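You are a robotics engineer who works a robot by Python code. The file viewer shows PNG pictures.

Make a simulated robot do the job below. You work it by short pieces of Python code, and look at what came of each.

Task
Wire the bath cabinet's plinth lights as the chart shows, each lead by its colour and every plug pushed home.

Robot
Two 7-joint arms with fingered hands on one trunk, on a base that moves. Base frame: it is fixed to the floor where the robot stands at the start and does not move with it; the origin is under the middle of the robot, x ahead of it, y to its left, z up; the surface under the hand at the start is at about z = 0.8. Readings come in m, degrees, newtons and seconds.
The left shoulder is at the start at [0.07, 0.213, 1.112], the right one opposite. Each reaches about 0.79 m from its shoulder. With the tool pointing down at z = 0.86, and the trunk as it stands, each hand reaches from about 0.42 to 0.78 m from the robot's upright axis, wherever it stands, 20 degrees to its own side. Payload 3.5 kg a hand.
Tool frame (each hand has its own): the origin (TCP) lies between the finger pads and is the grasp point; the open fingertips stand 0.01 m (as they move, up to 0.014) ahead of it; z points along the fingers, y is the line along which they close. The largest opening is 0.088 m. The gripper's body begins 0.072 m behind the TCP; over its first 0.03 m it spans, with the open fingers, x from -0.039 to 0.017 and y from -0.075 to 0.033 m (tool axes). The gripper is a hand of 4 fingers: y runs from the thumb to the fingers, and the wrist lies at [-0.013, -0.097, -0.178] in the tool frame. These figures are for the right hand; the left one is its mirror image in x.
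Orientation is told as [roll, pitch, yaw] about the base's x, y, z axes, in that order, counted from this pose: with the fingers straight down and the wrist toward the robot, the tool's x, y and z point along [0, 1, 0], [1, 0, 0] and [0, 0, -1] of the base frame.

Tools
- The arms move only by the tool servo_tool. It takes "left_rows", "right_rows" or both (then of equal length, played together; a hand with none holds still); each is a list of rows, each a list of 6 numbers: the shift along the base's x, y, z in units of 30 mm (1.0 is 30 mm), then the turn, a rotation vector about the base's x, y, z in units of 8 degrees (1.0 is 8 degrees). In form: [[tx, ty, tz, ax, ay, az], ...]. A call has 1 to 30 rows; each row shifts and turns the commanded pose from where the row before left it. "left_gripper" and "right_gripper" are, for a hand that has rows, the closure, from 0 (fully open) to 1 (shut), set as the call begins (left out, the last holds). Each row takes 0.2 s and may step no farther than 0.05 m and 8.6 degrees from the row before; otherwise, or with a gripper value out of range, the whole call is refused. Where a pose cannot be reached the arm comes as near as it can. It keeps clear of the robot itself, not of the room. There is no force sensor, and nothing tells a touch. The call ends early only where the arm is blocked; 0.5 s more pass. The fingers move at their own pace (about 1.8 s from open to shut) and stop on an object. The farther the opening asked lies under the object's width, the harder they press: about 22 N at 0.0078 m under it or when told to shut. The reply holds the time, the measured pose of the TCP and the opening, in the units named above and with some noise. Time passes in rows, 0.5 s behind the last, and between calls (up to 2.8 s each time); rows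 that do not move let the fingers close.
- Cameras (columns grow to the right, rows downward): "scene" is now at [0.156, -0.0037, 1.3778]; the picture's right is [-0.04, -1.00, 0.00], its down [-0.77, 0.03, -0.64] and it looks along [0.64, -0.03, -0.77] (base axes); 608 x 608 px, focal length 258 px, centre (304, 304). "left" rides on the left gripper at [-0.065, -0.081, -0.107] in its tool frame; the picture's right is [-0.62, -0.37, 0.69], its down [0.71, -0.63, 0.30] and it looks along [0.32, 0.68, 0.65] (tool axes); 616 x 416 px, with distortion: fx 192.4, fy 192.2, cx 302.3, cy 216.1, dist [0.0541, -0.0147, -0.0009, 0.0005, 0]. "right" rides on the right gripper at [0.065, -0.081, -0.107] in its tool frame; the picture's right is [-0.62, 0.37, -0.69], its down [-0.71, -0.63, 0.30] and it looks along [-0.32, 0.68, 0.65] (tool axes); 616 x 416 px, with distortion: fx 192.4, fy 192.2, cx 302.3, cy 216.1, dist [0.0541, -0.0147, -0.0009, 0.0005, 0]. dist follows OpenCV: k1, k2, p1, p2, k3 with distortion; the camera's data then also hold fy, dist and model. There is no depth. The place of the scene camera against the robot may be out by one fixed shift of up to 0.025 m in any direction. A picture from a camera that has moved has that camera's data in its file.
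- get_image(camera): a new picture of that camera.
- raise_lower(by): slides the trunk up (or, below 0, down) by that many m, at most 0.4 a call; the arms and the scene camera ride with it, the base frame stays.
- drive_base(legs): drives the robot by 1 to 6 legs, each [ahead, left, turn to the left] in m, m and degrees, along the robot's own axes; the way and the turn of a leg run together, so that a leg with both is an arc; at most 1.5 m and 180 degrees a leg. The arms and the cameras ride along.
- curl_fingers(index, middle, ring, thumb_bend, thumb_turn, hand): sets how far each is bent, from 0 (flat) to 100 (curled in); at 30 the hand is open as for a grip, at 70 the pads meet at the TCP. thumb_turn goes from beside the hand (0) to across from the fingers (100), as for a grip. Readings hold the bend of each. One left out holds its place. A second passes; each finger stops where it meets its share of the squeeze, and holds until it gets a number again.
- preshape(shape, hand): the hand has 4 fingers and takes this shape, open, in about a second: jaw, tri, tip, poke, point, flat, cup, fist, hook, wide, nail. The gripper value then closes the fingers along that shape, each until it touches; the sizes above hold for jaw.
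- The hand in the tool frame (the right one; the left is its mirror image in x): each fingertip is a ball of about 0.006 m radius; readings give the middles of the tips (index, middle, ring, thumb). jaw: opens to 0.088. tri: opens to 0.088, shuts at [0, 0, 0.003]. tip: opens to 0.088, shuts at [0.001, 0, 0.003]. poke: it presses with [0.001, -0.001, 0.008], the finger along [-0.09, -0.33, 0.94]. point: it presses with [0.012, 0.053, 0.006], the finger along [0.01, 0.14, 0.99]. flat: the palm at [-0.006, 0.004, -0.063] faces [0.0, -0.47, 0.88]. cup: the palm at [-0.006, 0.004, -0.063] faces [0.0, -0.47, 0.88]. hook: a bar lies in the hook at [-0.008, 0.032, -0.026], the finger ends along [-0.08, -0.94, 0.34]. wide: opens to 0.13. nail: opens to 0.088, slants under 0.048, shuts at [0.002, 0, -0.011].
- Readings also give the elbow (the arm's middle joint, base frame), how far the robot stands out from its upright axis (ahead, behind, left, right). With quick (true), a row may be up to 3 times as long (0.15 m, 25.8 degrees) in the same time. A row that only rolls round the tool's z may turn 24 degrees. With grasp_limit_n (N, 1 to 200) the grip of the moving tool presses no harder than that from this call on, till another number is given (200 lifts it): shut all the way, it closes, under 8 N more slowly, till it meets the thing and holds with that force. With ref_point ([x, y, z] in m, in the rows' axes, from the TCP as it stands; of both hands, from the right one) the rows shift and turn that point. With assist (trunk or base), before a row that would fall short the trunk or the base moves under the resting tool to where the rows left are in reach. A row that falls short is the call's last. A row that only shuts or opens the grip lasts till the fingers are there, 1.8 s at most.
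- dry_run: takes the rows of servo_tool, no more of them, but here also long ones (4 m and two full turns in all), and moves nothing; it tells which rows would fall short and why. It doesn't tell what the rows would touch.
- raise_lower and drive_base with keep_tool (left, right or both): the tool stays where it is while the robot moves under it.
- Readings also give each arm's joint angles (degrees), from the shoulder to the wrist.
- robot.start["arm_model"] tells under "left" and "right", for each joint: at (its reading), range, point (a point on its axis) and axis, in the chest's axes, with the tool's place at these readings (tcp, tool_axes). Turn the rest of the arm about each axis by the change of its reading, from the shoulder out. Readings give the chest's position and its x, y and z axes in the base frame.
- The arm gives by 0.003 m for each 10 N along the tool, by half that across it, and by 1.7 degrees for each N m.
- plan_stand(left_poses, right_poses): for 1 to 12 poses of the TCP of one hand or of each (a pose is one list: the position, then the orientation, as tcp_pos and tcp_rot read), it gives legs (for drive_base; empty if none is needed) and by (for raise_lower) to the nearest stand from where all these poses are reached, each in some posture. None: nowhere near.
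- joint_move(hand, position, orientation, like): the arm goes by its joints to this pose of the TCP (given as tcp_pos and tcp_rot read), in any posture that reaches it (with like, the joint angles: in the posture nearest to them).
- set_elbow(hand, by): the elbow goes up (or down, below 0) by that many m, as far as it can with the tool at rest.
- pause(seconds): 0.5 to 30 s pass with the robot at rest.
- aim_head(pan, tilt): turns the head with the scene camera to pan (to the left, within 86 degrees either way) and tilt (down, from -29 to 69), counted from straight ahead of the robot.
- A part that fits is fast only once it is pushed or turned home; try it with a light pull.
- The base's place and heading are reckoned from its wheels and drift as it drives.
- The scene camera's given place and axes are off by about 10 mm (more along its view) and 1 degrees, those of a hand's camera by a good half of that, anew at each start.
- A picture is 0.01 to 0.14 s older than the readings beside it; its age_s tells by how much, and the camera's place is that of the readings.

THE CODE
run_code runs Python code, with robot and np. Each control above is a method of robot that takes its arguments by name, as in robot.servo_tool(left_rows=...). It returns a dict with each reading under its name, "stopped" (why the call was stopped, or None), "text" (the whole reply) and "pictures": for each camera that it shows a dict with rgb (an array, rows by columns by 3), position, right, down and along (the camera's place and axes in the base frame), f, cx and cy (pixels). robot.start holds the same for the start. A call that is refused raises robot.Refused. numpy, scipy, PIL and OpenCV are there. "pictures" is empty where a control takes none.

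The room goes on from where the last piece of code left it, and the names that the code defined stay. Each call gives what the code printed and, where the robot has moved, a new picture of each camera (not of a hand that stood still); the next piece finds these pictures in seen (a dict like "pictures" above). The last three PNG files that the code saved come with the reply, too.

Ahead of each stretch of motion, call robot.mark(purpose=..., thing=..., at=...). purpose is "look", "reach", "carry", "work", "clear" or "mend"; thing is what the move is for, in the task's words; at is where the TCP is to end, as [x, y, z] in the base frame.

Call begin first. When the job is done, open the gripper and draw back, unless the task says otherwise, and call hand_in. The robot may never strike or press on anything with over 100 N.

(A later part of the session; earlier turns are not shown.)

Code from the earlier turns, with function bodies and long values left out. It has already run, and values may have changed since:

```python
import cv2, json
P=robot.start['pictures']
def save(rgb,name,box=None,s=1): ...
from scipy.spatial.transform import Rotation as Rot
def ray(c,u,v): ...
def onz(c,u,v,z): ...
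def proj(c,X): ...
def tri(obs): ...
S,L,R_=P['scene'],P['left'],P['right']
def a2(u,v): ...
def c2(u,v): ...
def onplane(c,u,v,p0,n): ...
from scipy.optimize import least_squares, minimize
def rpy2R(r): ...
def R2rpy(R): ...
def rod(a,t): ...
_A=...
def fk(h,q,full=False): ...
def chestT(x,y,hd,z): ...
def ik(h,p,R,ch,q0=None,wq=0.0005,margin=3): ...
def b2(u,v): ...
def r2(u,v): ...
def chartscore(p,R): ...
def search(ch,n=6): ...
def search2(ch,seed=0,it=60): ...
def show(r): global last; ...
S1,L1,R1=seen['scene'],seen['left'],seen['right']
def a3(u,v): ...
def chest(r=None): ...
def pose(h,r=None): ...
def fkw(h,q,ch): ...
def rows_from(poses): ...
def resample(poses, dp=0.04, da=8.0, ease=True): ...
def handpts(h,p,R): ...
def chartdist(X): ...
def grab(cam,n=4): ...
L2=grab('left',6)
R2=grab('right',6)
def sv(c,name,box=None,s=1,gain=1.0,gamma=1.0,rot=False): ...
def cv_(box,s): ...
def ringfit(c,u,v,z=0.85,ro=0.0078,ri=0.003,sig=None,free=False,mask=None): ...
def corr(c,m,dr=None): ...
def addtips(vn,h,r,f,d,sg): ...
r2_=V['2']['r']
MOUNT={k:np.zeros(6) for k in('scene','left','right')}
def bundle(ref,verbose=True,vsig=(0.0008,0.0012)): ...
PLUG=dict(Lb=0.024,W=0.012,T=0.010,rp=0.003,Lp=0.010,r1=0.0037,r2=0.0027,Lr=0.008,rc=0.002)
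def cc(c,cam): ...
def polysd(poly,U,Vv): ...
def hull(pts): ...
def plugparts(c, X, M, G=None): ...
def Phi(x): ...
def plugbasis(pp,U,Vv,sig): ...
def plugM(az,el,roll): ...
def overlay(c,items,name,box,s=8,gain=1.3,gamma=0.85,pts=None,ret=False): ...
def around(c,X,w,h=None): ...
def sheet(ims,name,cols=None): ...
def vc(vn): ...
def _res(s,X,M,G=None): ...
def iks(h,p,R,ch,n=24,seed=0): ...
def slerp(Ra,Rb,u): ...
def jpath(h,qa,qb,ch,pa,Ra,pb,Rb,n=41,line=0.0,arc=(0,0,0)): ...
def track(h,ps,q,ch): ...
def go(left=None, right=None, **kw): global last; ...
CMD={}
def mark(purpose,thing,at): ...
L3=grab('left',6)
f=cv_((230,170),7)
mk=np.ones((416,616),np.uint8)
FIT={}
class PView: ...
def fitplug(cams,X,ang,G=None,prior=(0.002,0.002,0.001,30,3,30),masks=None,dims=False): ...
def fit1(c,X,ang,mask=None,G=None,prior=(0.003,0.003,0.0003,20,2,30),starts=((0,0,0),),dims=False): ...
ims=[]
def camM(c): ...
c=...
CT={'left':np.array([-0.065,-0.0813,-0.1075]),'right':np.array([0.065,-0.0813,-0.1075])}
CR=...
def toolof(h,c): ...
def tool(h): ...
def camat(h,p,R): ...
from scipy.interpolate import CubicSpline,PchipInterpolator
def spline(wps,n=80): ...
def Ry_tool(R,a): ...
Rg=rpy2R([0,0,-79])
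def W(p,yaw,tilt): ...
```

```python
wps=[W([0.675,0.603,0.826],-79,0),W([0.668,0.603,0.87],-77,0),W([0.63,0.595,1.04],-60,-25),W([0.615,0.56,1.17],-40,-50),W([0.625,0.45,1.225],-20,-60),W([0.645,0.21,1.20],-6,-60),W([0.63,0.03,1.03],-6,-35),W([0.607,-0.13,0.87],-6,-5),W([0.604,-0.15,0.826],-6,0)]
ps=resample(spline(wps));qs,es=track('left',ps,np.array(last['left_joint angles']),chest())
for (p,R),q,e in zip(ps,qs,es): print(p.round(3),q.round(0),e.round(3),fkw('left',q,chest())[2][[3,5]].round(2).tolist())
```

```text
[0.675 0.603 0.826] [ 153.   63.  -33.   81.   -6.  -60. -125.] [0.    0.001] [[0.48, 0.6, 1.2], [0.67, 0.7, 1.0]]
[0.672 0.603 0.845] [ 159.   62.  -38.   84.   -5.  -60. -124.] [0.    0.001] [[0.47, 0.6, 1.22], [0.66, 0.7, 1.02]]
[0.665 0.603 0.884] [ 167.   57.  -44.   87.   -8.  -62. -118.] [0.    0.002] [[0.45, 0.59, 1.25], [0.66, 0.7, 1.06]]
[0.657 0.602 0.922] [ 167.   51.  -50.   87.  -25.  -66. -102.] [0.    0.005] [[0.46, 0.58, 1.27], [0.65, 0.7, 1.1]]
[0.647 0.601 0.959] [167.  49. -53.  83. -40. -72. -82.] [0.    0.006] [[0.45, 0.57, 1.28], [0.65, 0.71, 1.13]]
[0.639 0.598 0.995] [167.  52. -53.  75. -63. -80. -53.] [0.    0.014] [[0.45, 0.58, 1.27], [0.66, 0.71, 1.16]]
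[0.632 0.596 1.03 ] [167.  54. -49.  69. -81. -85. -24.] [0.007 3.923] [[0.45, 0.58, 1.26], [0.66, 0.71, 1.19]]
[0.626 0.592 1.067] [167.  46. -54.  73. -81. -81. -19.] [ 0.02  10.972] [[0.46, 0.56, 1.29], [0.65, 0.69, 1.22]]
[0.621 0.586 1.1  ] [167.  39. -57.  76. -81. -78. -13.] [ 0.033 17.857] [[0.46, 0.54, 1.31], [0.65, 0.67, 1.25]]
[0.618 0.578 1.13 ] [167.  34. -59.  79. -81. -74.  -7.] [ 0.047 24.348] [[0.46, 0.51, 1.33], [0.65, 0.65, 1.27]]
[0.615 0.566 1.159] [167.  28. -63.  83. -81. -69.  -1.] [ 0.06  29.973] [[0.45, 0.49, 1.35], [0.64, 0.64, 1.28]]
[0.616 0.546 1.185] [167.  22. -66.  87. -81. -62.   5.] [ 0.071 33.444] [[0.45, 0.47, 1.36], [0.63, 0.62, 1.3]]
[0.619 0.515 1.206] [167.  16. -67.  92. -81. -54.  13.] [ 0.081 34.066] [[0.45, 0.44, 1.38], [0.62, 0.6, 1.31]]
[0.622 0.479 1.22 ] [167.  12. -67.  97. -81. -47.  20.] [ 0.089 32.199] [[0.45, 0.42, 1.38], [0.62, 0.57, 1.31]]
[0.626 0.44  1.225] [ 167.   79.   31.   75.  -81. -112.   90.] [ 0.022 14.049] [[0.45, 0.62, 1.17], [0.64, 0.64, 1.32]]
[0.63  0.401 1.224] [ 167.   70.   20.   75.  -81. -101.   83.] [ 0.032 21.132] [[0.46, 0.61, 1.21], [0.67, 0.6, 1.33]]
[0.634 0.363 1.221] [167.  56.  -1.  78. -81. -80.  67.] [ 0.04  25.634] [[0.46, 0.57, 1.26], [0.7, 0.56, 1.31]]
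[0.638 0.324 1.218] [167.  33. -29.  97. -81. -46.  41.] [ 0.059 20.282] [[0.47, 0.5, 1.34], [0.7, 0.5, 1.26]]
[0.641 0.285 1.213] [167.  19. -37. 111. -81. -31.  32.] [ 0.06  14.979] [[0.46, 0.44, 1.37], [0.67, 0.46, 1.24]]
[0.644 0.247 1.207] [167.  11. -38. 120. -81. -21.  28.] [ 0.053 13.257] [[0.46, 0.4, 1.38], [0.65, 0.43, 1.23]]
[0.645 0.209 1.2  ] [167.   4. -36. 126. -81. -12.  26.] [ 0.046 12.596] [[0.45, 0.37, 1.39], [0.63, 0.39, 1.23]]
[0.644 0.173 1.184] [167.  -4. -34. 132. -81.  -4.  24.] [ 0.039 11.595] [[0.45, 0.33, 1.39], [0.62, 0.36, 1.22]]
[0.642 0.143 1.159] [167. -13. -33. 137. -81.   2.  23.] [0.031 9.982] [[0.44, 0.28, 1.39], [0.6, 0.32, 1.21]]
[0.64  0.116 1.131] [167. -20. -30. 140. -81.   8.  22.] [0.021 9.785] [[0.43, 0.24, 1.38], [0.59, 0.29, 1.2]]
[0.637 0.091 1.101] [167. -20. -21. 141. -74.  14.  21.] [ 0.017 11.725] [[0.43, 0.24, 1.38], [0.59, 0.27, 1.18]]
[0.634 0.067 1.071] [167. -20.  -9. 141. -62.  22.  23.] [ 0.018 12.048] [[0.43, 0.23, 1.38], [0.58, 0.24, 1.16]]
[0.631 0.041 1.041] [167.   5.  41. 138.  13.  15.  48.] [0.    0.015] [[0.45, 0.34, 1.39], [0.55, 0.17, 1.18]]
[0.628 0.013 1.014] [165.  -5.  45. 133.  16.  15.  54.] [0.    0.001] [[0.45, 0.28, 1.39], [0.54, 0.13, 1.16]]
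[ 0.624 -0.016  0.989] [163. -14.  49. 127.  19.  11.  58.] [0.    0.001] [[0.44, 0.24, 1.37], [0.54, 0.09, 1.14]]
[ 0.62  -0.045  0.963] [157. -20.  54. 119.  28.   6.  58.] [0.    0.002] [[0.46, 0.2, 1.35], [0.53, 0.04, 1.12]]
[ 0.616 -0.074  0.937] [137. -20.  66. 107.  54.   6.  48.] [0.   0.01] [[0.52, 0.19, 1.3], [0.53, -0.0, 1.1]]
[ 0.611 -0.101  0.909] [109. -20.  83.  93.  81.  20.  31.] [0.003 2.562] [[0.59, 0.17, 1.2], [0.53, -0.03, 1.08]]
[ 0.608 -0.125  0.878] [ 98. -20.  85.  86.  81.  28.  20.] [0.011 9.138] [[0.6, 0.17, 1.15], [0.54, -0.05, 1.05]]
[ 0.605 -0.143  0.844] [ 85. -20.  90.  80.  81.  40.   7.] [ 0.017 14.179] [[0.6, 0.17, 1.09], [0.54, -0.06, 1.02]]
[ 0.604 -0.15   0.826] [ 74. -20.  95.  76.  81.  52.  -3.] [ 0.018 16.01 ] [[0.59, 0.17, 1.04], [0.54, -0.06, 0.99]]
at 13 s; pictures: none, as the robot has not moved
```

```python
from scipy.sparse import lil_matrix
def optpath(h,ref,tolp,tolr,qa,ch,qb=None,margin=8,w1=0.02,w2=0.05,init=None):
    # ref: list of (p,R); first is fixed at qa. returns joint path
    n=len(ref);rg=_A[h][5];cp,cR=ch;lo=rg[:,0]+margin;hi=rg[:,1]-margin
    loc=[(cR.T@(p-cp),cR.T@R) for p,R in ref]
    qa=np.array(qa,float)
    if init is None:
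        init=np.array([qa+((qb if qb is not None else qa)-qa)*t for t in np.linspace(0,1,n)])
    x0=np.clip(init[1:],lo+.1,hi-.1).ravel();m=n-1
    D1=np.diff(np.eye(n),axis=0);D2=np.diff(np.eye(n),2,axis=0);Ds=np.vstack([D1*w1,D2*w2]);K=np.kron(Ds[:,1:],np.eye(7))
    def f(x):
        Q=np.vstack([qa,x.reshape(m,7)]);o=[]
        for i in range(1,n):
            a,B=fk(h,Q[i]);o.append(np.r_[(a-loc[i][0])/tolp[i],np.degrees(Rot.from_matrix(B@loc[i][1].T).as_rotvec())/tolr[i]])
        return np.r_[np.concatenate(o),(Ds@Q).ravel()]
    def J(x):
        Q=x.reshape(m,7);A=np.zeros((6*m,7*m))
        for i in range(m):
            a,B,js,axs=fk(h,Q[i],True)
            A[6*i:6*i+3,7*i:7*i+7]=np.cross(axs,a-js).T*np.pi/180/tolp[i+1];A[6*i+3:6*i+6,7*i:7*i+7]=axs.T/tolr[i+1]
        return np.vstack([A,K])
    s=least_squares(f,x0,J,bounds=(np.tile(lo,m),np.tile(hi,m)),max_nfev=80,x_scale=10)
    return np.vstack([qa,s.x.reshape(m,7)]),s.cost
def showpath(h,Q,ch,ref=None,step=1):
    for i in range(0,len(Q),step):
        p,R,js=fkw(h,Q[i],ch);print(p.round(3),R2rpy(R).round(0),Q[i].round(0),'elb',js[3].round(2),'' if ref is None else (round(np.linalg.norm(p-ref[i][0]),3),round(np.degrees(Rot.from_matrix(R@ref[i][1].T).magnitude()))))
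wps=[W([0.675,0.603,0.826],-79,0),W([0.668,0.603,0.87],-77,0),W([0.625,0.595,1.04],-60,-10),W([0.61,0.56,1.17],-40,-20),W([0.625,0.45,1.215],-20,-30),W([0.65,0.28,1.19],-6,-30),W([0.635,0.10,1.03],-6,-15),W([0.615,-0.06,0.87],-6,-3),W([0.612,-0.08,0.826],-6,0)]
ref=spline(wps,22);n=len(ref)
tolp=np.full(n,0.015);tolr=np.full(n,25.);tolp[:3]=0.002;tolp[-2:]=0.001;tolr[:3]=2;tolr[-3:]=[6,2,0.5]
for dz in(0,0.12):
    ch2=(chest()[0]+[0,0,dz],chest()[1])
    qa=ik('left',*ref[0],ch2,last['left_joint angles'])[0]
    for qb in iks('left',*ref[-1],ch2)[:6]: print(qb.round(0))
    qb=ik('left',*ref[-1],ch2,[120,-10,30,90,20,-20,20])[0]
    Q,cst=optpath('left',ref,tolp,tolr,qa,ch2,qb);print(dz,cst);showpath('left',Q,ch2,ref,1)
```

```text
[  49.  -12.   95.   92.  -32.  111. -123.]
[ 38. -14. 113.  93.  15. 110. -95.]
[  43.  -12.  104.   94.   -8.  110. -109.]
0 397.0526959720879
[0.675 0.603 0.826] [  0.   0. -79.] [ 153.   63.  -33.   81.   -6.  -60. -125.] elb [0.48 0.6  1.2 ] (np.float64(0.0), 0)
[0.666 0.603 0.881] [ -0.  -0. -76.] [ 158.   54.  -48.   85.  -30.  -60. -106.] elb [0.48 0.58 1.25] (np.float64(0.0), 0)
[0.652 0.602 0.935] [ -3.   0. -72.] [162.  47. -57.  87. -45. -62. -90.] elb [0.47 0.56 1.28] (np.float64(0.0), 1)
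[0.637 0.599 0.987] [-13.  10. -75.] [162.  38. -53.  87. -38. -74. -85.] elb [0.48 0.53 1.31] (np.float64(0.002), 15)
[0.626 0.596 1.041] [-25.  19. -77.] [162.  32. -46.  84. -18. -88. -89.] elb [0.48 0.5  1.33] (np.float64(0.002), 28)
[0.617 0.587 1.101] [-32.  24. -71.] [ 162.   27.  -41.   79.    9. -100.  -99.] elb [0.48 0.48 1.35] (np.float64(0.002), 33)
[0.612 0.569 1.154] [-32.  28. -56.] [ 162.   21.  -41.   75.   35. -107. -109.] elb [0.48 0.45 1.36] (np.float64(0.002), 32)
[0.614 0.539 1.187] [-25.  33. -39.] [ 162.   13.  -40.   75.   56. -107. -114.] elb [0.48 0.41 1.37] (np.float64(0.002), 33)
[0.623 0.484 1.21 ] [-17.  37. -25.] [ 162.    5.  -36.   77.   70. -107. -112.] elb [0.48 0.36 1.38] (np.float64(0.003), 39)
[0.635 0.429 1.211] [-15.  40. -18.] [ 162.    0.  -28.   78.   76. -107. -103.] elb [0.47 0.34 1.38] (np.float64(0.008), 43)
[0.653 0.369 1.198] [-29.  41. -26.] [ 162.    7.  -11.   78.   76. -107.  -87.] elb [0.48 0.36 1.38] (np.float64(0.018), 43)
[0.656 0.312 1.193] [-42.  40. -36.] [162.  22.  17.  80.  76. -97. -64.] elb [0.49 0.43 1.36] (np.float64(0.01), 48)
[0.652 0.266 1.185] [-30.  35. -27.] [162.  34.  44.  91.  73. -73. -37.] elb [0.48 0.47 1.35] (np.float64(0.002), 41)
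[0.649 0.222 1.159] [-17.  23. -14.] [160.  39.  62. 108.  70. -48. -12.] elb [0.48 0.49 1.34] (np.float64(0.002), 27)
[0.645 0.18  1.119] [-14.  12.  -8.] [155.  38.  72. 123.  68. -29.   8.] elb [0.5  0.48 1.33] (np.float64(0.001), 16)
[0.64  0.141 1.074] [-13.   5.  -6.] [148.  31.  76. 131.  67. -15.  23.] elb [0.52 0.44 1.34] (np.float64(0.001), 8)
[0.635 0.101 1.032] [-12.   3.  -5.] [142.  20.  78. 132.  68.  -5.  33.] elb [0.55 0.38 1.33] (np.float64(0.0), 4)
[0.631 0.06  0.994] [-10.   1.  -5.] [136.   7.  78. 127.  71.   2.  39.] elb [0.57 0.32 1.32] (np.float64(0.0), 3)
[0.625 0.017 0.957] [-8.  1. -6.] [130.  -4.  77. 119.  74.   6.  41.] elb [0.58 0.26 1.29] (np.float64(0.0), 1)
[ 0.621 -0.022  0.918] [-7.  1. -7.] [121. -12.  76. 110.  76.  11.  38.] elb [0.58 0.21 1.25] (np.float64(0.001), 2)
[ 0.616 -0.056  0.876] [ -9.   4. -10.] [109. -15.  76. 101.  76.  19.  30.] elb [0.6 0.2 1.2] (np.float64(0.0), 8)
[ 0.617 -0.074  0.826] [-10.   5. -13.] [ 95. -15.  77.  93.  76.  29.  19.] elb [0.61 0.19 1.13] (np.float64(0.008), 13)
[  38.  -10.   92.   79.  -22.   92. -111.]
[ 40. -12. 104.  77.  38.  91. -63.]
[ 39. -10. 100.  80.  16.  92. -81.]
[ 45. -17. 105.  68.  69.  87. -33.]
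0.12 29.523386102987967
[0.675 0.603 0.826] [  0.   0. -79.] [ 105.   70.    2.   66.  -16.  -55. -124.] elb [0.51 0.6  1.23] (np.float64(0.0), 0)
[0.666 0.603 0.881] [ -0.   0. -77.] [ 130.   65.  -27.   76.  -28.  -53. -113.] elb [0.51 0.6  1.28] (np.float64(0.0), 0)
[0.652 0.602 0.935] [ -3.  -1. -72.] [ 145.   59.  -44.   83.  -37.  -53. -103.] elb [0.5  0.59 1.33] (np.float64(0.0), 1)
[0.636 0.599 0.989] [-14.  -4. -67.] [155.  60. -48.  79. -41. -68. -85.] elb [0.47 0.6  1.34] (np.float64(0.001), 9)
[0.627 0.597 1.042] [-32.  -3. -64.] [158.  66. -39.  69. -40. -90. -64.] elb [0.46 0.61 1.32] (np.float64(0.003), 22)
[0.645 0.576 1.082] [-47. -10. -58.] [ 152.   79.  -10.   60.  -31. -107.  -45.] elb [0.46 0.62 1.26] (np.float64(0.036), 35)
[0.626 0.564 1.146] [-59. -40. -42.] [ 130.  105.   44.   70.  -18. -107.  -39.] elb [0.38 0.64 1.18] (np.float64(0.018), 56)
[0.611 0.54  1.19 ] [-67. -33. -26.] [ 99. 115.  78.  90.   0. -89. -44.] elb [0.31 0.64 1.21] (np.float64(0.003), 53)
[0.62  0.482 1.211] [-58. -17. -21.] [ 80. 122. 105. 108.  21. -67. -46.] elb [0.28 0.63 1.26] (np.float64(0.001), 34)
[0.629 0.426 1.214] [-45.  -7. -18.] [ 75. 120. 126. 122.  39. -49. -42.] elb [0.29 0.63 1.28] (np.float64(0.001), 17)
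[0.639 0.371 1.208] [-39.  -3. -16.] [ 77. 109. 136. 131.  52. -35. -33.] elb [0.34 0.64 1.27] (np.float64(0.001), 10)
[0.648 0.316 1.198] [-38.  -1. -16.] [ 81.  95. 139. 135.  62. -26. -23.] elb [0.41 0.64 1.25] (np.float64(0.001), 12)
[0.651 0.266 1.185] [-38.   3. -18.] [ 83.  80. 138. 136.  70. -19. -15.] elb [0.48 0.62 1.24] (np.float64(0.002), 15)
[0.65  0.222 1.157] [-37.   8. -20.] [ 82.  69. 135. 136.  75. -13. -10.] elb [0.53 0.59 1.23] (np.float64(0.002), 19)
[0.646 0.181 1.118] [-36.   9. -23.] [ 78.  59. 132. 136.  76.  -4.  -9.] elb [0.57 0.55 1.21] (np.float64(0.002), 23)
[0.642 0.141 1.073] [-35.   7. -25.] [ 69.  50. 131. 136.  76.  10. -13.] elb [0.59 0.52 1.17] (np.float64(0.003), 25)
[0.64  0.099 1.028] [-33.  -1. -26.] [ 57.  41. 131. 136.  75.  30. -22.] elb [0.59 0.48 1.12] (np.float64(0.006), 26)
[0.633 0.058 0.992] [-29. -11. -22.] [ 43.  31. 129. 136.  70.  58. -36.] elb [0.57 0.44 1.05] (np.float64(0.003), 26)
[0.627 0.015 0.955] [-22. -12. -13.] [ 32.  15. 126. 126.  60.  84. -53.] elb [0.53 0.37 0.99] (np.float64(0.003), 19)
[ 0.621 -0.022  0.913] [-10.  -4.  -7.] [ 29.   0. 121. 109.  47. 100. -68.] elb [0.51 0.29 0.98] (np.float64(0.005), 6)
[ 0.616 -0.056  0.876] [-3. -0. -6.] [ 34.  -6. 113.  93.  35.  99. -74.] elb [0.52 0.26 1.  ] (np.float64(0.0), 0)
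[ 0.612 -0.08   0.826] [ 0.  0. -6.] [ 39. -10. 101.  79.  22.  92. -76.] elb [0.52 0.23 1.01] (np.float64(0.0), 0)
at 13 s; pictures: none, as the robot has not moved
```

```python
def line(h,p,R=None,dp=0.03,da=8.0,hold=0,start=None):
    p0,R0_=start or tool(h);R=R0_ if R is None else R
    ps=resample([(p0+(np.array(p)-p0)*t,slerp(R0_,R,t)) for t in np.linspace(0,1,11)],dp,da)
    return ps+[ps[-1]]*hold
def rep(h):
    p,R=tool(h);print(h,'tool',p,R2rpy(R).round(1),'vs cmd mm',((p-CMD[h][0])*1000).round(1),'tips',last[h+'_fingertips'],last[h+'_bend'],'w',last[h+'_width'])
mark('reach','orange lead',[0.672,0.602,0.8255])
go(left=line('left',[0.672,0.602,0.8255],rpy2R([0,0,-79]),dp=0.02));rep('left')
L4=grab('left',4)
go(left=line('left',*tool('left'),hold=2),left_gripper=1.0);rep('left')
L5=grab('left',4)
sheet([overlay(c,[],'',(250,200,360,310),6,gain=1.6,ret=True) for c in (L4,L5)],'a.png')
```

```text
t 14.1 stopped: None
  left [0.6701 0.5992 0.8262] [-0.2, 0.1, -79.0] err mm [-1.9 -2.8  0.7] deg [0.1 0.2 0. ] w 0.0324 q [155.2, 62.7, -35.6, 83.3, -6.4, -58.8, -124.8]
left tool [0.6718 0.6012 0.8259] [ -0.  -0. -79.] vs cmd mm [-0.2 -0.8  0.4] tips [[-0.0055, 0.0226, 0.0035], [0.0089, 0.0223, 0.0031], [0.0224, 0.0233, 0.0001], [-0.0005, -0.0223, 0.0023]] [55.0, 56.0, 55.0, 55.0, 100.0] w 0.0324
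t 16.0 stopped: None
  left [0.6709 0.6001 0.8275] [-0.1, 0.1, -79.1] err mm [-0.9 -1.1  1.6] deg [ 0.1  0.1 -0.1] w 0.0023 q [155.2, 62.7, -35.6, 83.2, -6.4, -58.9, -124.9]
left tool [0.6715 0.601  0.8259] [ -0.1   0.1 -79.1] vs cmd mm [-0.3 -0.2  0. ] tips [[-0.0043, 0.0074, 0.0052], [0.0109, 0.0065, 0.003], [0.0236, 0.0007, -0.0002], [-0.0005, -0.0108, 0.0021]] [65.0, 69.0, 72.0, 64.0, 100.0] w 0.0023
at 16 s; pictures: scene, left, a.png
```

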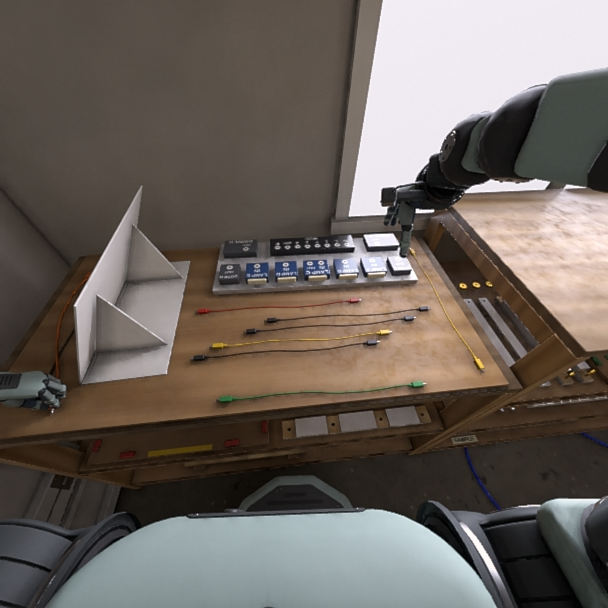

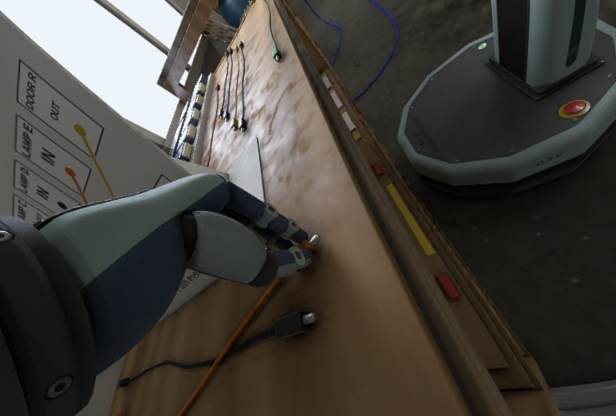

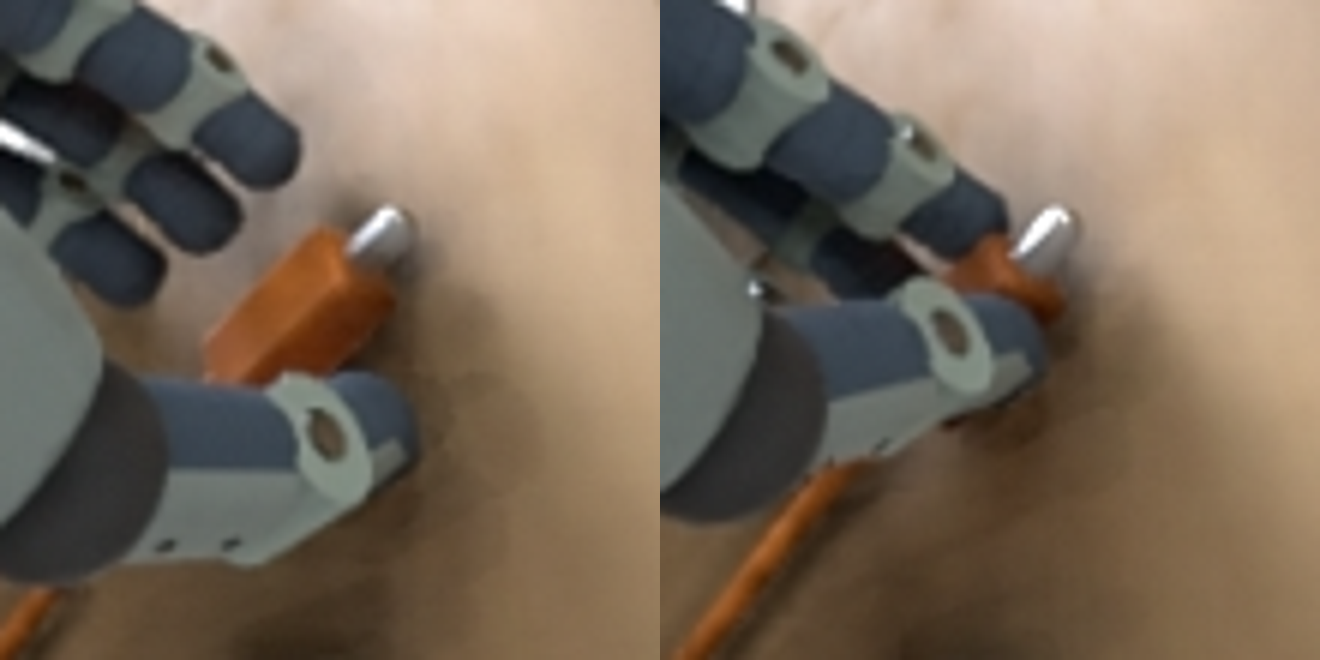

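```python
f=cv_((250,200),6)
def polymask(f,*polys):
    mk=np.ones((416,616),np.uint8)
    for p in polys: cv2.fillPoly(mk,[np.round([f(*q) for q in p]).astype(np.int32)],0)
    return mk
mk4=polymask(f,[(0,370),(280,368),(380,365),(425,410),(420,470),(250,575),(0,600)])
c=cc(L4,'left');pt,Rt=toolof('left',L4)
x4,(X,M,g),e=fit1(c,onz(c,*f(300,320),0.8195),(191,0,0),mk4,prior=(0.003,0.003,0.0001,20,0.5,1));print(x4.round(1),e,'in tool',Rt.T@(X-pt))
im1=overlay(c,[plugparts(c,X,M)],'',(280,220,340,280),10,gain=1.6,ret=True)
c3=cc(L3,'left');mk3=mk
x3,(X3,M3,g),e=fit1(c3,[0.674,0.603,0.8195],(191,0,0),mk3,prior=(0.003,0.003,0.0001,20,0.5,1));print(x3.round(1),e)
print(tri([(c,*proj(c,X)),(c3,*proj(c3,X3))]))
im2=overlay(c3,[plugparts(c3,X3,M3)],'',(300,230,360,290),10,gain=1.6,ret=True)
sheet([im1,im2],'a.png')
```

```text
[673.9 603.1 819.5 195.   -2.1   0.9] 1.3360251359838389 in tool [ 0.0025 -0.0014  0.0064]
[675.9 602.1 819.5 191.1  -0.7  -0.8] 1.2772074473673862
(array([0.6803, 0.5979, 0.8114]), [array([-0. ,  0.1]), array([-0. , -0.1])])
at 16 s; pictures: a.png
```

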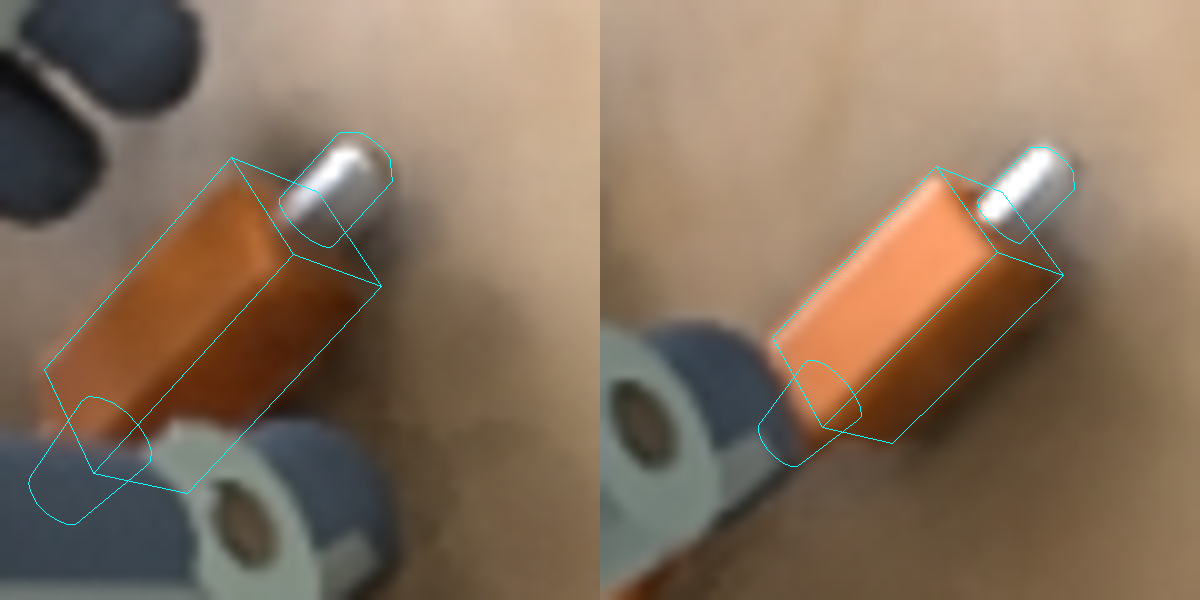

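```python
mark('carry','orange lead',[0.612,-0.08,0.826])
go(left=line('left',[0.664,0.602,0.885],rpy2R([0,0,-76]),dp=0.02));rep('left')
L6=grab('left',4)
sheet([overlay(c,[],'',(270,215,350,295),8,gain=1.8,ret=True) for c in (L5,L6)],'a.png')
sv(grab('scene',4),'b.png',(0,250,160,440),5,1.5,0.9)
```

```text
t 17.3 stopped: None
  left [0.6622 0.5996 0.8851] [-0.2, 0.1, -75.9] err mm [-1.8 -2.4  0.1] deg [0.  0.2 0.1] w 0.0014 q [168.1, 55.7, -46.4, 89.0, -10.5, -60.9, -117.6]
left tool [0.6623 0.601  0.8859] [ -0.   -0.  -75.8] vs cmd mm [-1.7 -1.   0.9] tips [[-0.0044, 0.0059, 0.0054], [0.0096, 0.0073, 0.0023], [0.0233, -0.0023, -0.0006], [-0.0016, -0.0124, 0.0018]] [65.0, 69.0, 72.0, 65.0, 100.0] w 0.0014
at 17 s; pictures: scene, left, a.png, b.png
```

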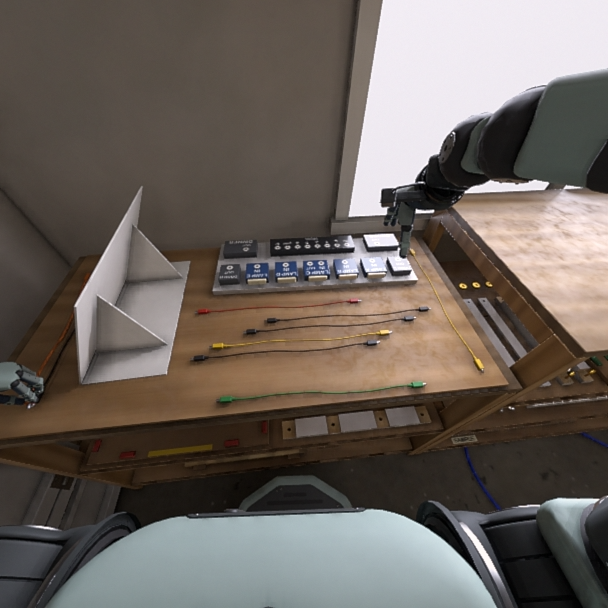

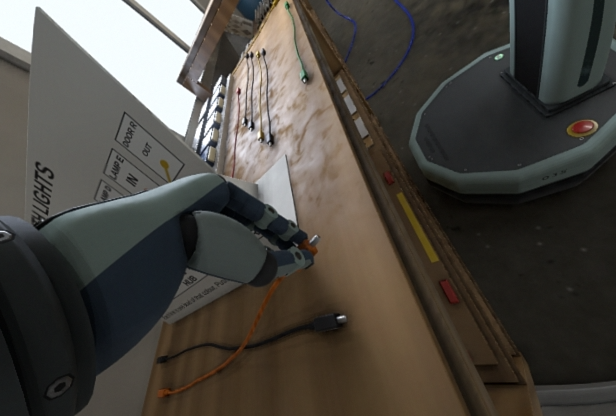

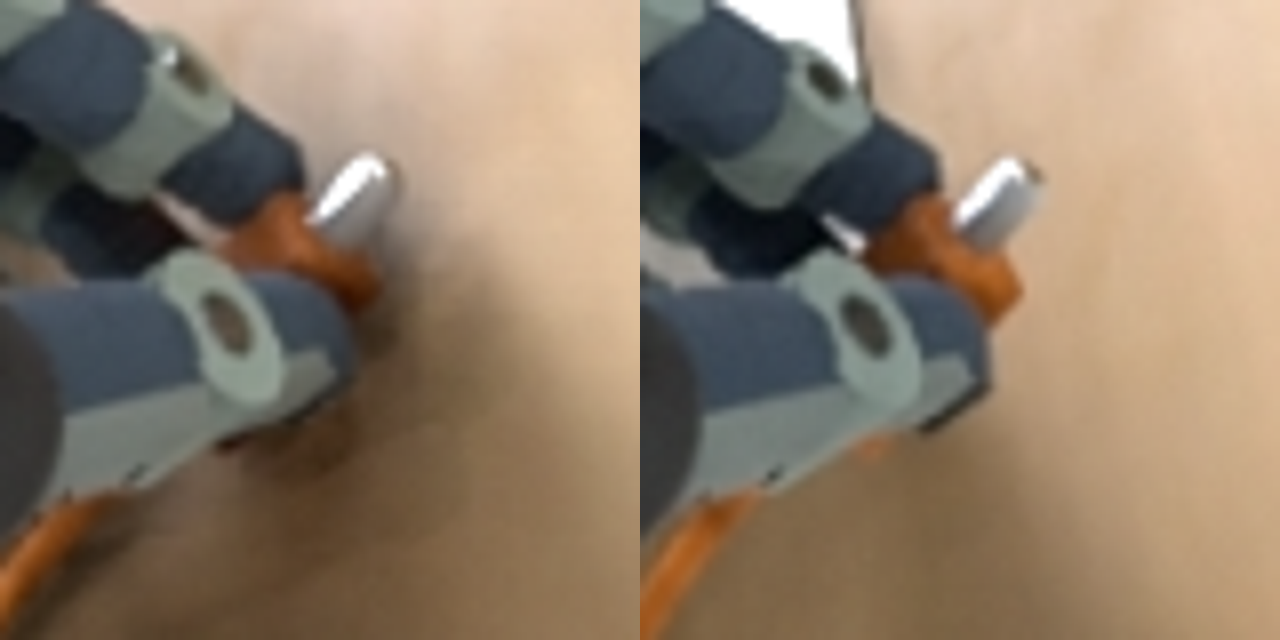

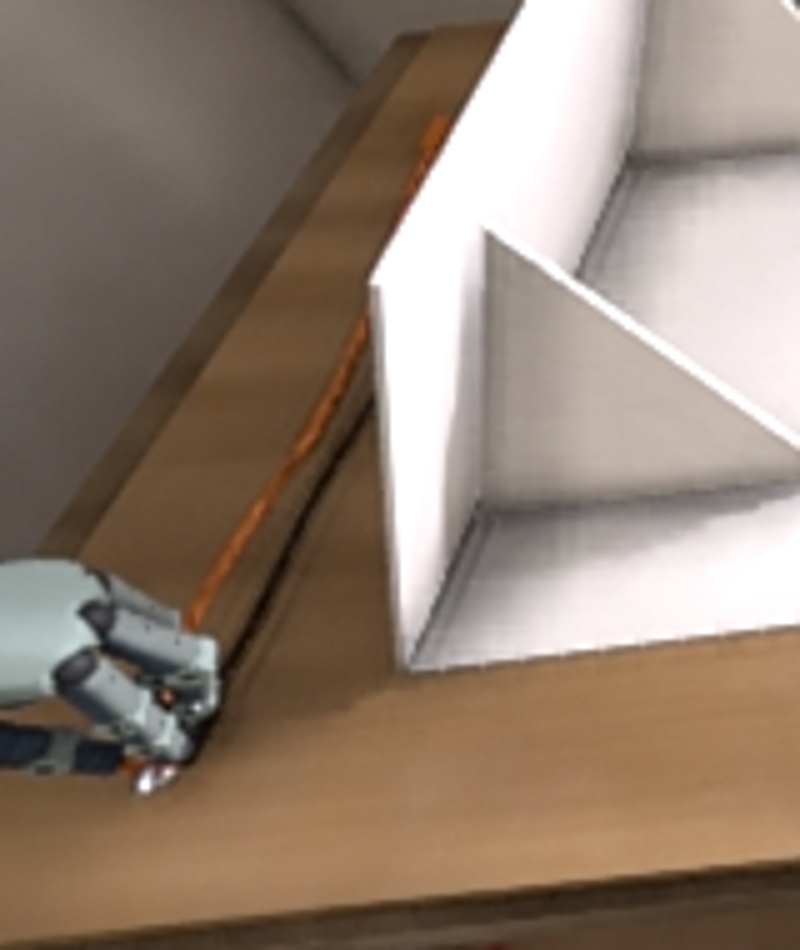

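```python
ch=chest();qa=np.array(last['left_joint angles']);dB=np.array([-0.021,-0.17,0])
p0,Rr0=tool('left')
wps=[(p0,Rr0),W([0.63,0.595,1.04],-70,-15),W([0.615,0.565,1.16],-50,-25),W([0.63,0.47,1.215],-25,-30),W(np.array([0.655,0.26,1.19])-dB,-10,-25),W(np.array([0.64,0.10,1.03])-dB,-6,-15),W(np.array([0.618,-0.06,0.87])-dB,-6,-3),W(np.array([0.613,-0.08,0.826])-dB,-6,0)]
ref=spline(wps,22);n=len(ref)
tolp=np.full(n,0.012);tolr=np.full(n,25.);tolp[-2:]=0.001;tolr[-3:]=[6,2,0.5]
qb=ik('left',*ref[-1],ch,[130,0,60,110,50,0,30])[0];print(qb,ik('left',*ref[-1],ch,qb)[1:])
Q,cst=optpath('left',ref,tolp,tolr,qa,ch,qb);print(cst);showpath('left',Q,ch,ref,1)
```

```text
[123.6706 -15.5536  50.3237 125.312   60.1802  22.2843  48.858 ] (np.float64(6.879823415232419e-12), np.float64(6.454348894406027e-09))
13.552602050608707
[0.66  0.6   0.887] [  0.   0. -76.] [ 168.   56.  -46.   89.  -10.  -61. -118.] elb [0.45 0.59 1.25] (np.float64(0.003), 0)
[0.651 0.601 0.932] [-11.   4. -82.] [ 162.   50.  -37.   83.    5.  -75. -123.] elb [0.47 0.57 1.27] (np.float64(0.001), 10)
[0.641 0.599 0.978] [-18.   2. -81.] [ 162.   48.  -32.   79.   21.  -87. -129.] elb [0.48 0.56 1.28] (np.float64(0.0), 12)
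[0.633 0.596 1.025] [-22.   1. -77.] [ 162.   44.  -31.   75.   35.  -96. -136.] elb [0.48 0.54 1.3 ] (np.float64(0.0), 10)
[0.625 0.591 1.073] [-25.   4. -70.] [ 162.   38.  -33.   72.   47. -103. -141.] elb [0.48 0.52 1.32] (np.float64(0.0), 9)
[0.619 0.58  1.122] [-25.  11. -61.] [ 162.   30.  -37.   71.   58. -107. -143.] elb [0.48 0.49 1.34] (np.float64(0.001), 12)
[0.616 0.565 1.16 ] [-22.  20. -51.] [ 162.   21.  -39.   72.   66. -107. -141.] elb [0.48 0.45 1.36] (np.float64(0.001), 21)
[0.618 0.535 1.188] [-19.  27. -41.] [ 162.   14.  -38.   74.   72. -107. -134.] elb [0.48 0.41 1.37] (np.float64(0.001), 29)
[0.626 0.494 1.209] [-16.  32. -31.] [ 162.    7.  -35.   75.   76. -107. -124.] elb [0.48 0.38 1.38] (np.float64(0.002), 36)
[0.641 0.463 1.211] [-18.  34. -25.] [ 162.    7.  -29.   74.   76. -107. -111.] elb [0.48 0.37 1.38] (np.float64(0.006), 36)
[0.671 0.439 1.198] [-29.  30. -28.] [ 162.   16.  -16.   70.   76. -105.  -98.] elb [0.49 0.41 1.37] (np.float64(0.001), 33)
[0.68  0.411 1.174] [-39.  30. -32.] [162.  28.   1.  73.  76. -96. -84.] elb [0.49 0.46 1.35] (np.float64(0.005), 39)
[0.678 0.377 1.142] [-39.  32. -34.] [162.  41.  22.  83.  76. -78. -66.] elb [0.48 0.51 1.32] (np.float64(0.005), 42)
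[0.671 0.345 1.109] [-26.  29. -25.] [162.  52.  40. 100.  75. -55. -46.] elb [0.48 0.55 1.29] (np.float64(0.001), 34)
[0.667 0.31  1.072] [-15.  21. -16.] [158.  57.  53. 119.  72. -35. -26.] elb [0.48 0.56 1.27] (np.float64(0.001), 23)
[0.662 0.275 1.036] [-11.  15. -10.] [151.  56.  61. 131.  70. -20.  -9.] elb [0.5  0.55 1.27] (np.float64(0.001), 16)
[0.658 0.241 1.003] [-8. 13. -7.] [142.  48.  66. 136.  69. -11.   5.] elb [0.53 0.52 1.28] (np.float64(0.001), 14)
[0.655 0.204 0.971] [-6. 12. -4.] [134.  36.  69. 136.  70.  -4.  16.] elb [0.57 0.46 1.28] (np.float64(0.001), 13)
[0.65  0.168 0.938] [-4.  8. -3.] [129.  24.  69. 136.  72.   6.  27.] elb [0.6  0.4  1.28] (np.float64(0.002), 10)
[0.645 0.135 0.906] [-4.  2. -5.] [123.  13.  67. 136.  74.  17.  37.] elb [0.61 0.34 1.27] (np.float64(0.002), 3)
[0.639 0.109 0.869] [-3.  0. -6.] [118.   2.  64. 132.  76.  24.  44.] elb [0.62 0.28 1.24] (np.float64(0.0), 0)
[0.634 0.09  0.826] [-0. -0. -6.] [112.  -8.  60. 124.  76.  26.  46.] elb [0.62 0.23 1.21] (np.float64(0.0), 0)
at 17 s; pictures: none, as the robot has not moved
```

```python
def qposes(h,Q,ch,pa,Ra,pb=None,Rb=None):
    ps=[fkw(h,q,ch)[:2] for q in Q];n=len(ps)
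    d0=pa-ps[0][0];E0=Ra@ps[0][1].T
    d1=d0 if pb is None else pb-ps[-1][0];E1=E0 if Rb is None else Rb@ps[-1][1].T
    return spline([(p+d0+(d1-d0)*i/(n-1),slerp(E0,E1,i/(n-1))@R) for i,(p,R) in enumerate(ps)],120)
def dry(**kw):
    t=robot.dry_run(**{k+'_rows':rows_from(v) for k,v in kw.items()})['text'];print(t);return t
full=qposes('left',Q,ch,p0,Rr0,*ref[-1])
dry(left=resample(full,0.049,8.5,False))
ps=resample(qposes('left',Q[:9],ch,p0,Rr0),0.033,8);print(len(ps),ps[-1][0])
t=dry(left=ps)
if t.startswith('every'):
    go(left=ps);rep('left')
```

```text
left hand would fall short: row 9, 11, 12, 13, 14, 15, 16, 17, 18, 19, 20, 21, 22, 23, 24, 25 (row 9: the arm would meet the robot's body; short by 0.018 m and 5.0 degrees; another posture of the arm reaches the last pose; with assist the robot looks for a place from which the rows are in reach)
left fingertips at the last pose, as now bent (base frame): [[0.64, 0.085, 0.82], [0.643, 0.099, 0.822], [0.636, 0.114, 0.826], [0.623, 0.091, 0.823]]
15 [0.628  0.4953 1.2073]
left hand would fall short: row 12, 14 (row 12: the arm would meet the robot's body; short by 0.023 m and 6.0 degrees; the last pose is in reach with the trunk moved by 0.05 m; with assist the robot looks for a place from which the rows are in reach)
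left fingertips at the last pose, as now bent (base frame): [[0.629, 0.489, 1.201], [0.636, 0.501, 1.198], [0.637, 0.518, 1.203], [0.619, 0.501, 1.212]]
at 17 s; pictures: scene
```

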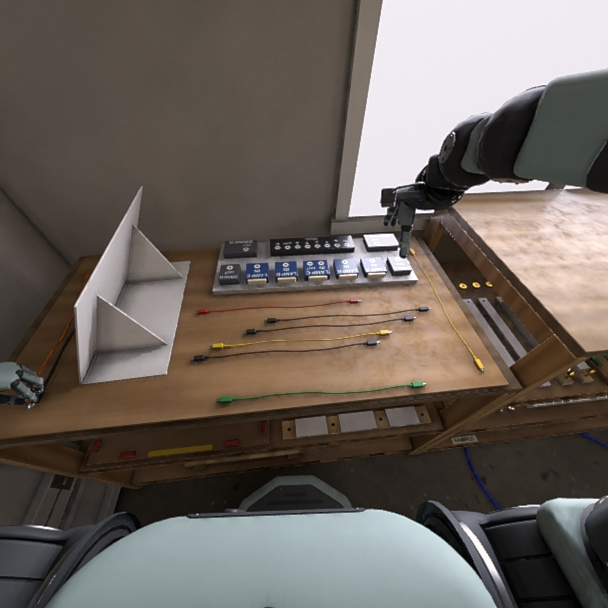

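```python
for h in _A: _A[h][5][5]=[-98,98]
wps=[(p0,Rr0),W([0.64,0.598,0.98],-65,0),W([0.625,0.58,1.05],-50,0)]
ref=spline(wps,8);n=len(ref);tolp=np.full(n,0.005);tolr=np.full(n,25.)
Q1,cst=optpath('left',ref,tolp,tolr,qa,ch);showpath('left',Q1,ch,ref)
psA=resample(qposes('left',Q1,ch,p0,Rr0),0.033,8);dry(left=psA)
ch2=(ch[0]+[0,0,0.16],ch[1]);pA,RA=psA[-1];pA=pA+[0,0,0.16]
for dB in (np.array([-0.021,-0.17,0]),np.array([-0.03,-0.22,0])):
    wps=[(pA,RA),W([0.635,0.50,1.21],-30,0),W(np.array([0.655,0.24,1.19])-dB,-10,0),W(np.array([0.64,0.10,1.03])-dB,-6,0),W(np.array([0.618,-0.06,0.87])-dB,-6,0),W(np.array([0.613,-0.08,0.826])-dB,-6,0)]
    ref=spline(wps,16);n=len(ref);tolp=np.full(n,0.012);tolr=np.full(n,25.);tolp[-2:]=0.001;tolr[-3:]=[6,2,0.5]
    for q in iks('left',*ref[-1],ch2): print(q.round(0))
    qb=ik('left',*ref[-1],ch2,[100,0,40,100,50,0,30])[0]
    Q2,cst=optpath('left',ref,tolp,tolr,Q1[-1],ch2,qb);print(cst);showpath('left',Q2,ch2,ref,2);print(Q2[-1].round(0))
```

```text
[0.66  0.6   0.887] [  0.   0. -76.] [ 168.   56.  -46.   89.  -10.  -61. -118.] elb [0.45 0.59 1.25] (np.float64(0.003), 0)
[0.656 0.601 0.91 ] [ -1.   3. -76.] [ 162.   48.  -50.   90.  -27.  -61. -106.] elb [0.47 0.56 1.28] (np.float64(0.0), 4)
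[0.651 0.6   0.934] [ -1.   4. -73.] [161.  43. -56.  91. -41. -59. -96.] elb [0.47 0.55 1.3 ] (np.float64(0.0), 4)
[0.645 0.599 0.958] [ -0.   3. -69.] [162.  40. -62.  92. -52. -57. -87.] elb [0.47 0.54 1.31] (np.float64(0.0), 3)
[0.64  0.598 0.981] [  0.   3. -65.] [162.  36. -68.  93. -61. -54. -79.] elb [0.47 0.52 1.32] (np.float64(0.0), 3)
[0.635 0.594 1.004] [  1.   2. -60.] [162.  32. -72.  94. -67. -51. -72.] elb [0.47 0.51 1.33] (np.float64(0.0), 2)
[0.63  0.588 1.027] [  0.   3. -56.] [162.  28. -76.  97. -72. -49. -66.] elb [0.47 0.49 1.35] (np.float64(0.0), 3)
[0.625 0.58  1.05 ] [  0.   3. -50.] [162.  23. -79.  99. -76. -47. -60.] elb [0.47 0.47 1.36] (np.float64(0.0), 3)
every row is in reach
left fingertips at the last pose, as now bent (base frame): [[0.628, 0.574, 1.043], [0.64, 0.582, 1.045], [0.645, 0.598, 1.049], [0.62, 0.59, 1.047]]
[  35.   22.   87.  105.  -31.   85. -116.]
[ 35.  23.  97. 106.  13.  85. -80.]
[ 36.  22. 101. 105.  32.  85. -65.]
[ 77.  -3.  55. 100.  73.  53.  25.]
[ 89. -16.  38. 102.  61.  42.  38.]
[  8.   2. 116.  98. -81.  64. 166.]
[ 39.  17. 103. 101.  67.  84. -33.]
[  36.   23.   91.  106.  -12.   85. -100.]
[ 45.  13.  98.  98.  81.  81. -14.]
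2.7554558262968367
[0.625 0.58  1.21 ] [  0.   3. -50.] [162.  23. -79.  99. -76. -47. -60.] elb [0.47 0.47 1.52] (np.float64(0.003), 0)
[0.634 0.509 1.21 ] [ -3.   2. -30.] [162.   7. -77. 120. -66. -33. -50.] elb [0.46 0.39 1.55] (np.float64(0.0), 4)
[0.672 0.426 1.196] [ -3.   2. -17.] [162.  -8. -63. 132. -56. -18. -33.] elb [0.46 0.31 1.55] (np.float64(0.001), 6)
[0.674 0.359 1.149] [ -3.  11. -10.] [161. -15. -42. 136. -41. -11. -15.] elb [0.46 0.27 1.54] (np.float64(0.001), 11)
[0.666 0.301 1.069] [ 2. 18. -5.] [155. -15. -15. 136. -18.  -1.   3.] elb [0.49 0.25 1.52] (np.float64(0.001), 18)
[0.658 0.237 0.998] [ 5. 11. -3.] [142. -14.  12. 136.  11.  17.  25.] elb [0.54 0.23 1.48] (np.float64(0.001), 12)
[0.648 0.167 0.937] [ 1.  3. -6.] [122. -15.  29. 129.  40.  33.  41.] elb [0.59 0.21 1.4 ] (np.float64(0.0), 4)
[0.639 0.109 0.868] [-0.  0. -6.] [ 99. -15.  38. 112.  60.  40.  43.] elb [0.62 0.2  1.29] (np.float64(0.0), 0)
[ 88. -15.  40. 102.  63.  43.  37.]
[  32.   32.   92.  112.  -28.   81. -116.]
[ 35.  33.  98. 112.  11.  82. -82.]
[ 39.  30. 100. 110.  45.  81. -52.]
[ 76.   9.  56. 107.  70.  59.  17.]
[ 91. -11.  32. 109.  55.  47.  37.]
[  5.  11. 120. 107. -74.  65. 169.]
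[ 64.  18.  72. 107.  75.  67.   4.]
[ 44.  27.  97. 108.  63.  79. -31.]
[  33.   33.   94.  112.  -11.   82. -101.]
2.2965476370722215
[0.625 0.58  1.21 ] [  0.   3. -50.] [162.  23. -79.  99. -76. -47. -60.] elb [0.47 0.47 1.52] (np.float64(0.003), 0)
[0.634 0.506 1.21 ] [ -3.   2. -32.] [162.   8. -77. 120. -67. -34. -50.] elb [0.46 0.39 1.54] (np.float64(0.0), 4)
[0.68  0.468 1.196] [ -1.  -0. -16.] [161.  -2. -66. 129. -55. -16. -38.] elb [0.46 0.34 1.55] (np.float64(0.001), 4)
[0.683 0.418 1.149] [-2.  5. -8.] [161.  -5. -50. 135. -40.  -7. -26.] elb [0.47 0.32 1.55] (np.float64(0.0), 5)
[0.675 0.353 1.068] [-1. 15. -6.] [153.  -5. -26. 136. -22.   2. -11.] elb [0.51 0.3  1.52] (np.float64(0.001), 15)
[0.668 0.287 0.998] [ 4. 13. -3.] [141.  -8.  -1. 136.   1.  18.  10.] elb [0.55 0.27 1.48] (np.float64(0.002), 14)
[0.657 0.217 0.936] [ 2.  4. -5.] [124. -12.  18. 133.  28.  37.  33.] elb [0.59 0.23 1.41] (np.float64(0.0), 5)
[0.648 0.159 0.868] [-0.  0. -6.] [104. -15.  27. 119.  49.  44.  43.] elb [0.62 0.21 1.31] (np.float64(0.0), 0)
[ 93. -15.  29. 110.  52.  45.  40.]
at 17 s; pictures: scene
```

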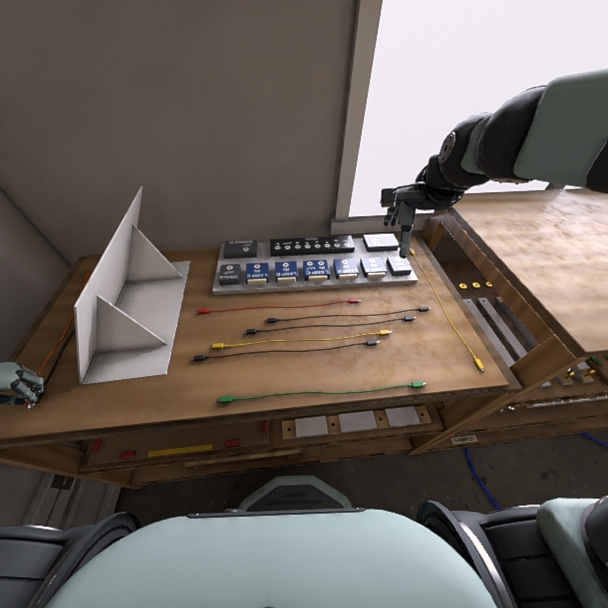

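```python
go(left=psA)
r=robot.raise_lower(by=0.155);show(r);rep('left')
```

```text
t 19.2 stopped: None
  left [0.6276 0.5813 1.0486] [0.3, 3.0, -50.7] err mm [ 0.3  0.5 -0. ] deg [-0.1  0.  -0.2] w 0.0009 q [170.5, 24.2, -73.5, 100.9, -61.7, -52.1, -65.4]
stopped: None
  time 21.7
  left_tcp_pos [0.6291, 0.5809, 1.2026]
  left_tcp_rot [0.2, 3.0, -50.8]
  left_width 0.0009
  left_joint angles [170.0, 24.0, -73.9, 100.4, -63.3, -52.0, -64.4]
  right_tcp_pos [0.7336, -0.1447, 1.2725]
  right_tcp_rot [0.0, 0.2, -9.7]
  right_width 0.0875
  right_joint angles [169.6, 10.3, 11.3, 105.6, 17.2, -27.0, -7.8]
  robot x, y, heading [0.2541, 0.1458, -9.8]
  chest position [0.2555, 0.1456, 1.2634]
  stands out [0.588, 0.265, 0.618, 0.317]
left tool [0.6281 0.5824 1.204 ] [  0.2   3.1 -50.7] vs cmd mm [  0.9   1.6 155.4] tips [[-0.0044, 0.0059, 0.0054], [0.0092, 0.0068, 0.0044], [0.0232, -0.0043, -0.0016], [0.0025, -0.0111, 0.0022]] [66.0, 69.0, 73.0, 65.0, 100.0] w 0.0009
at 22 s; pictures: scene, right, left
```

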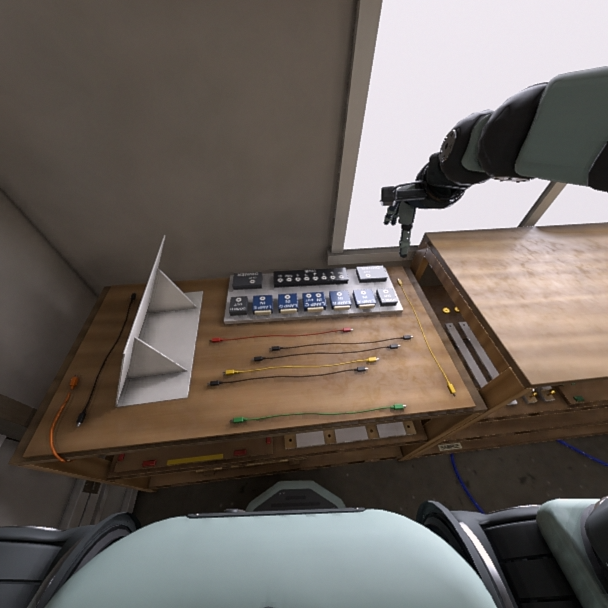

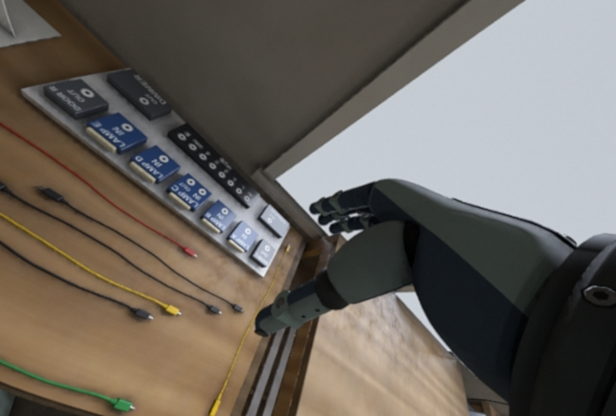

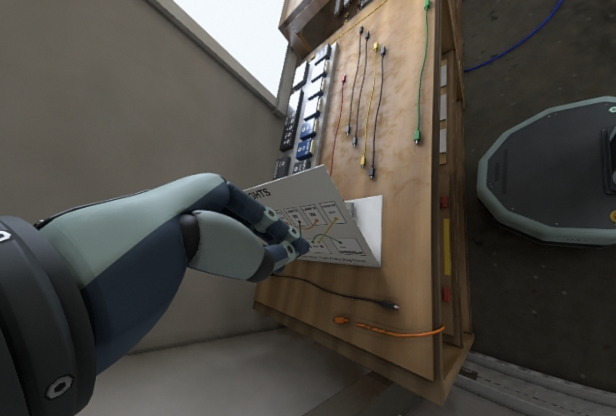

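```python
L7=grab('left',6);S7=grab('scene',6);R7=grab('right',6);r7=last
sv(L7,'a.png',(310,260,480,400),7,1.6,0.85)
sv(S7,'b.png',(20,350,150,490),8,1.8,0.85)
```

```text
at 24 s; pictures: a.png, b.png
```

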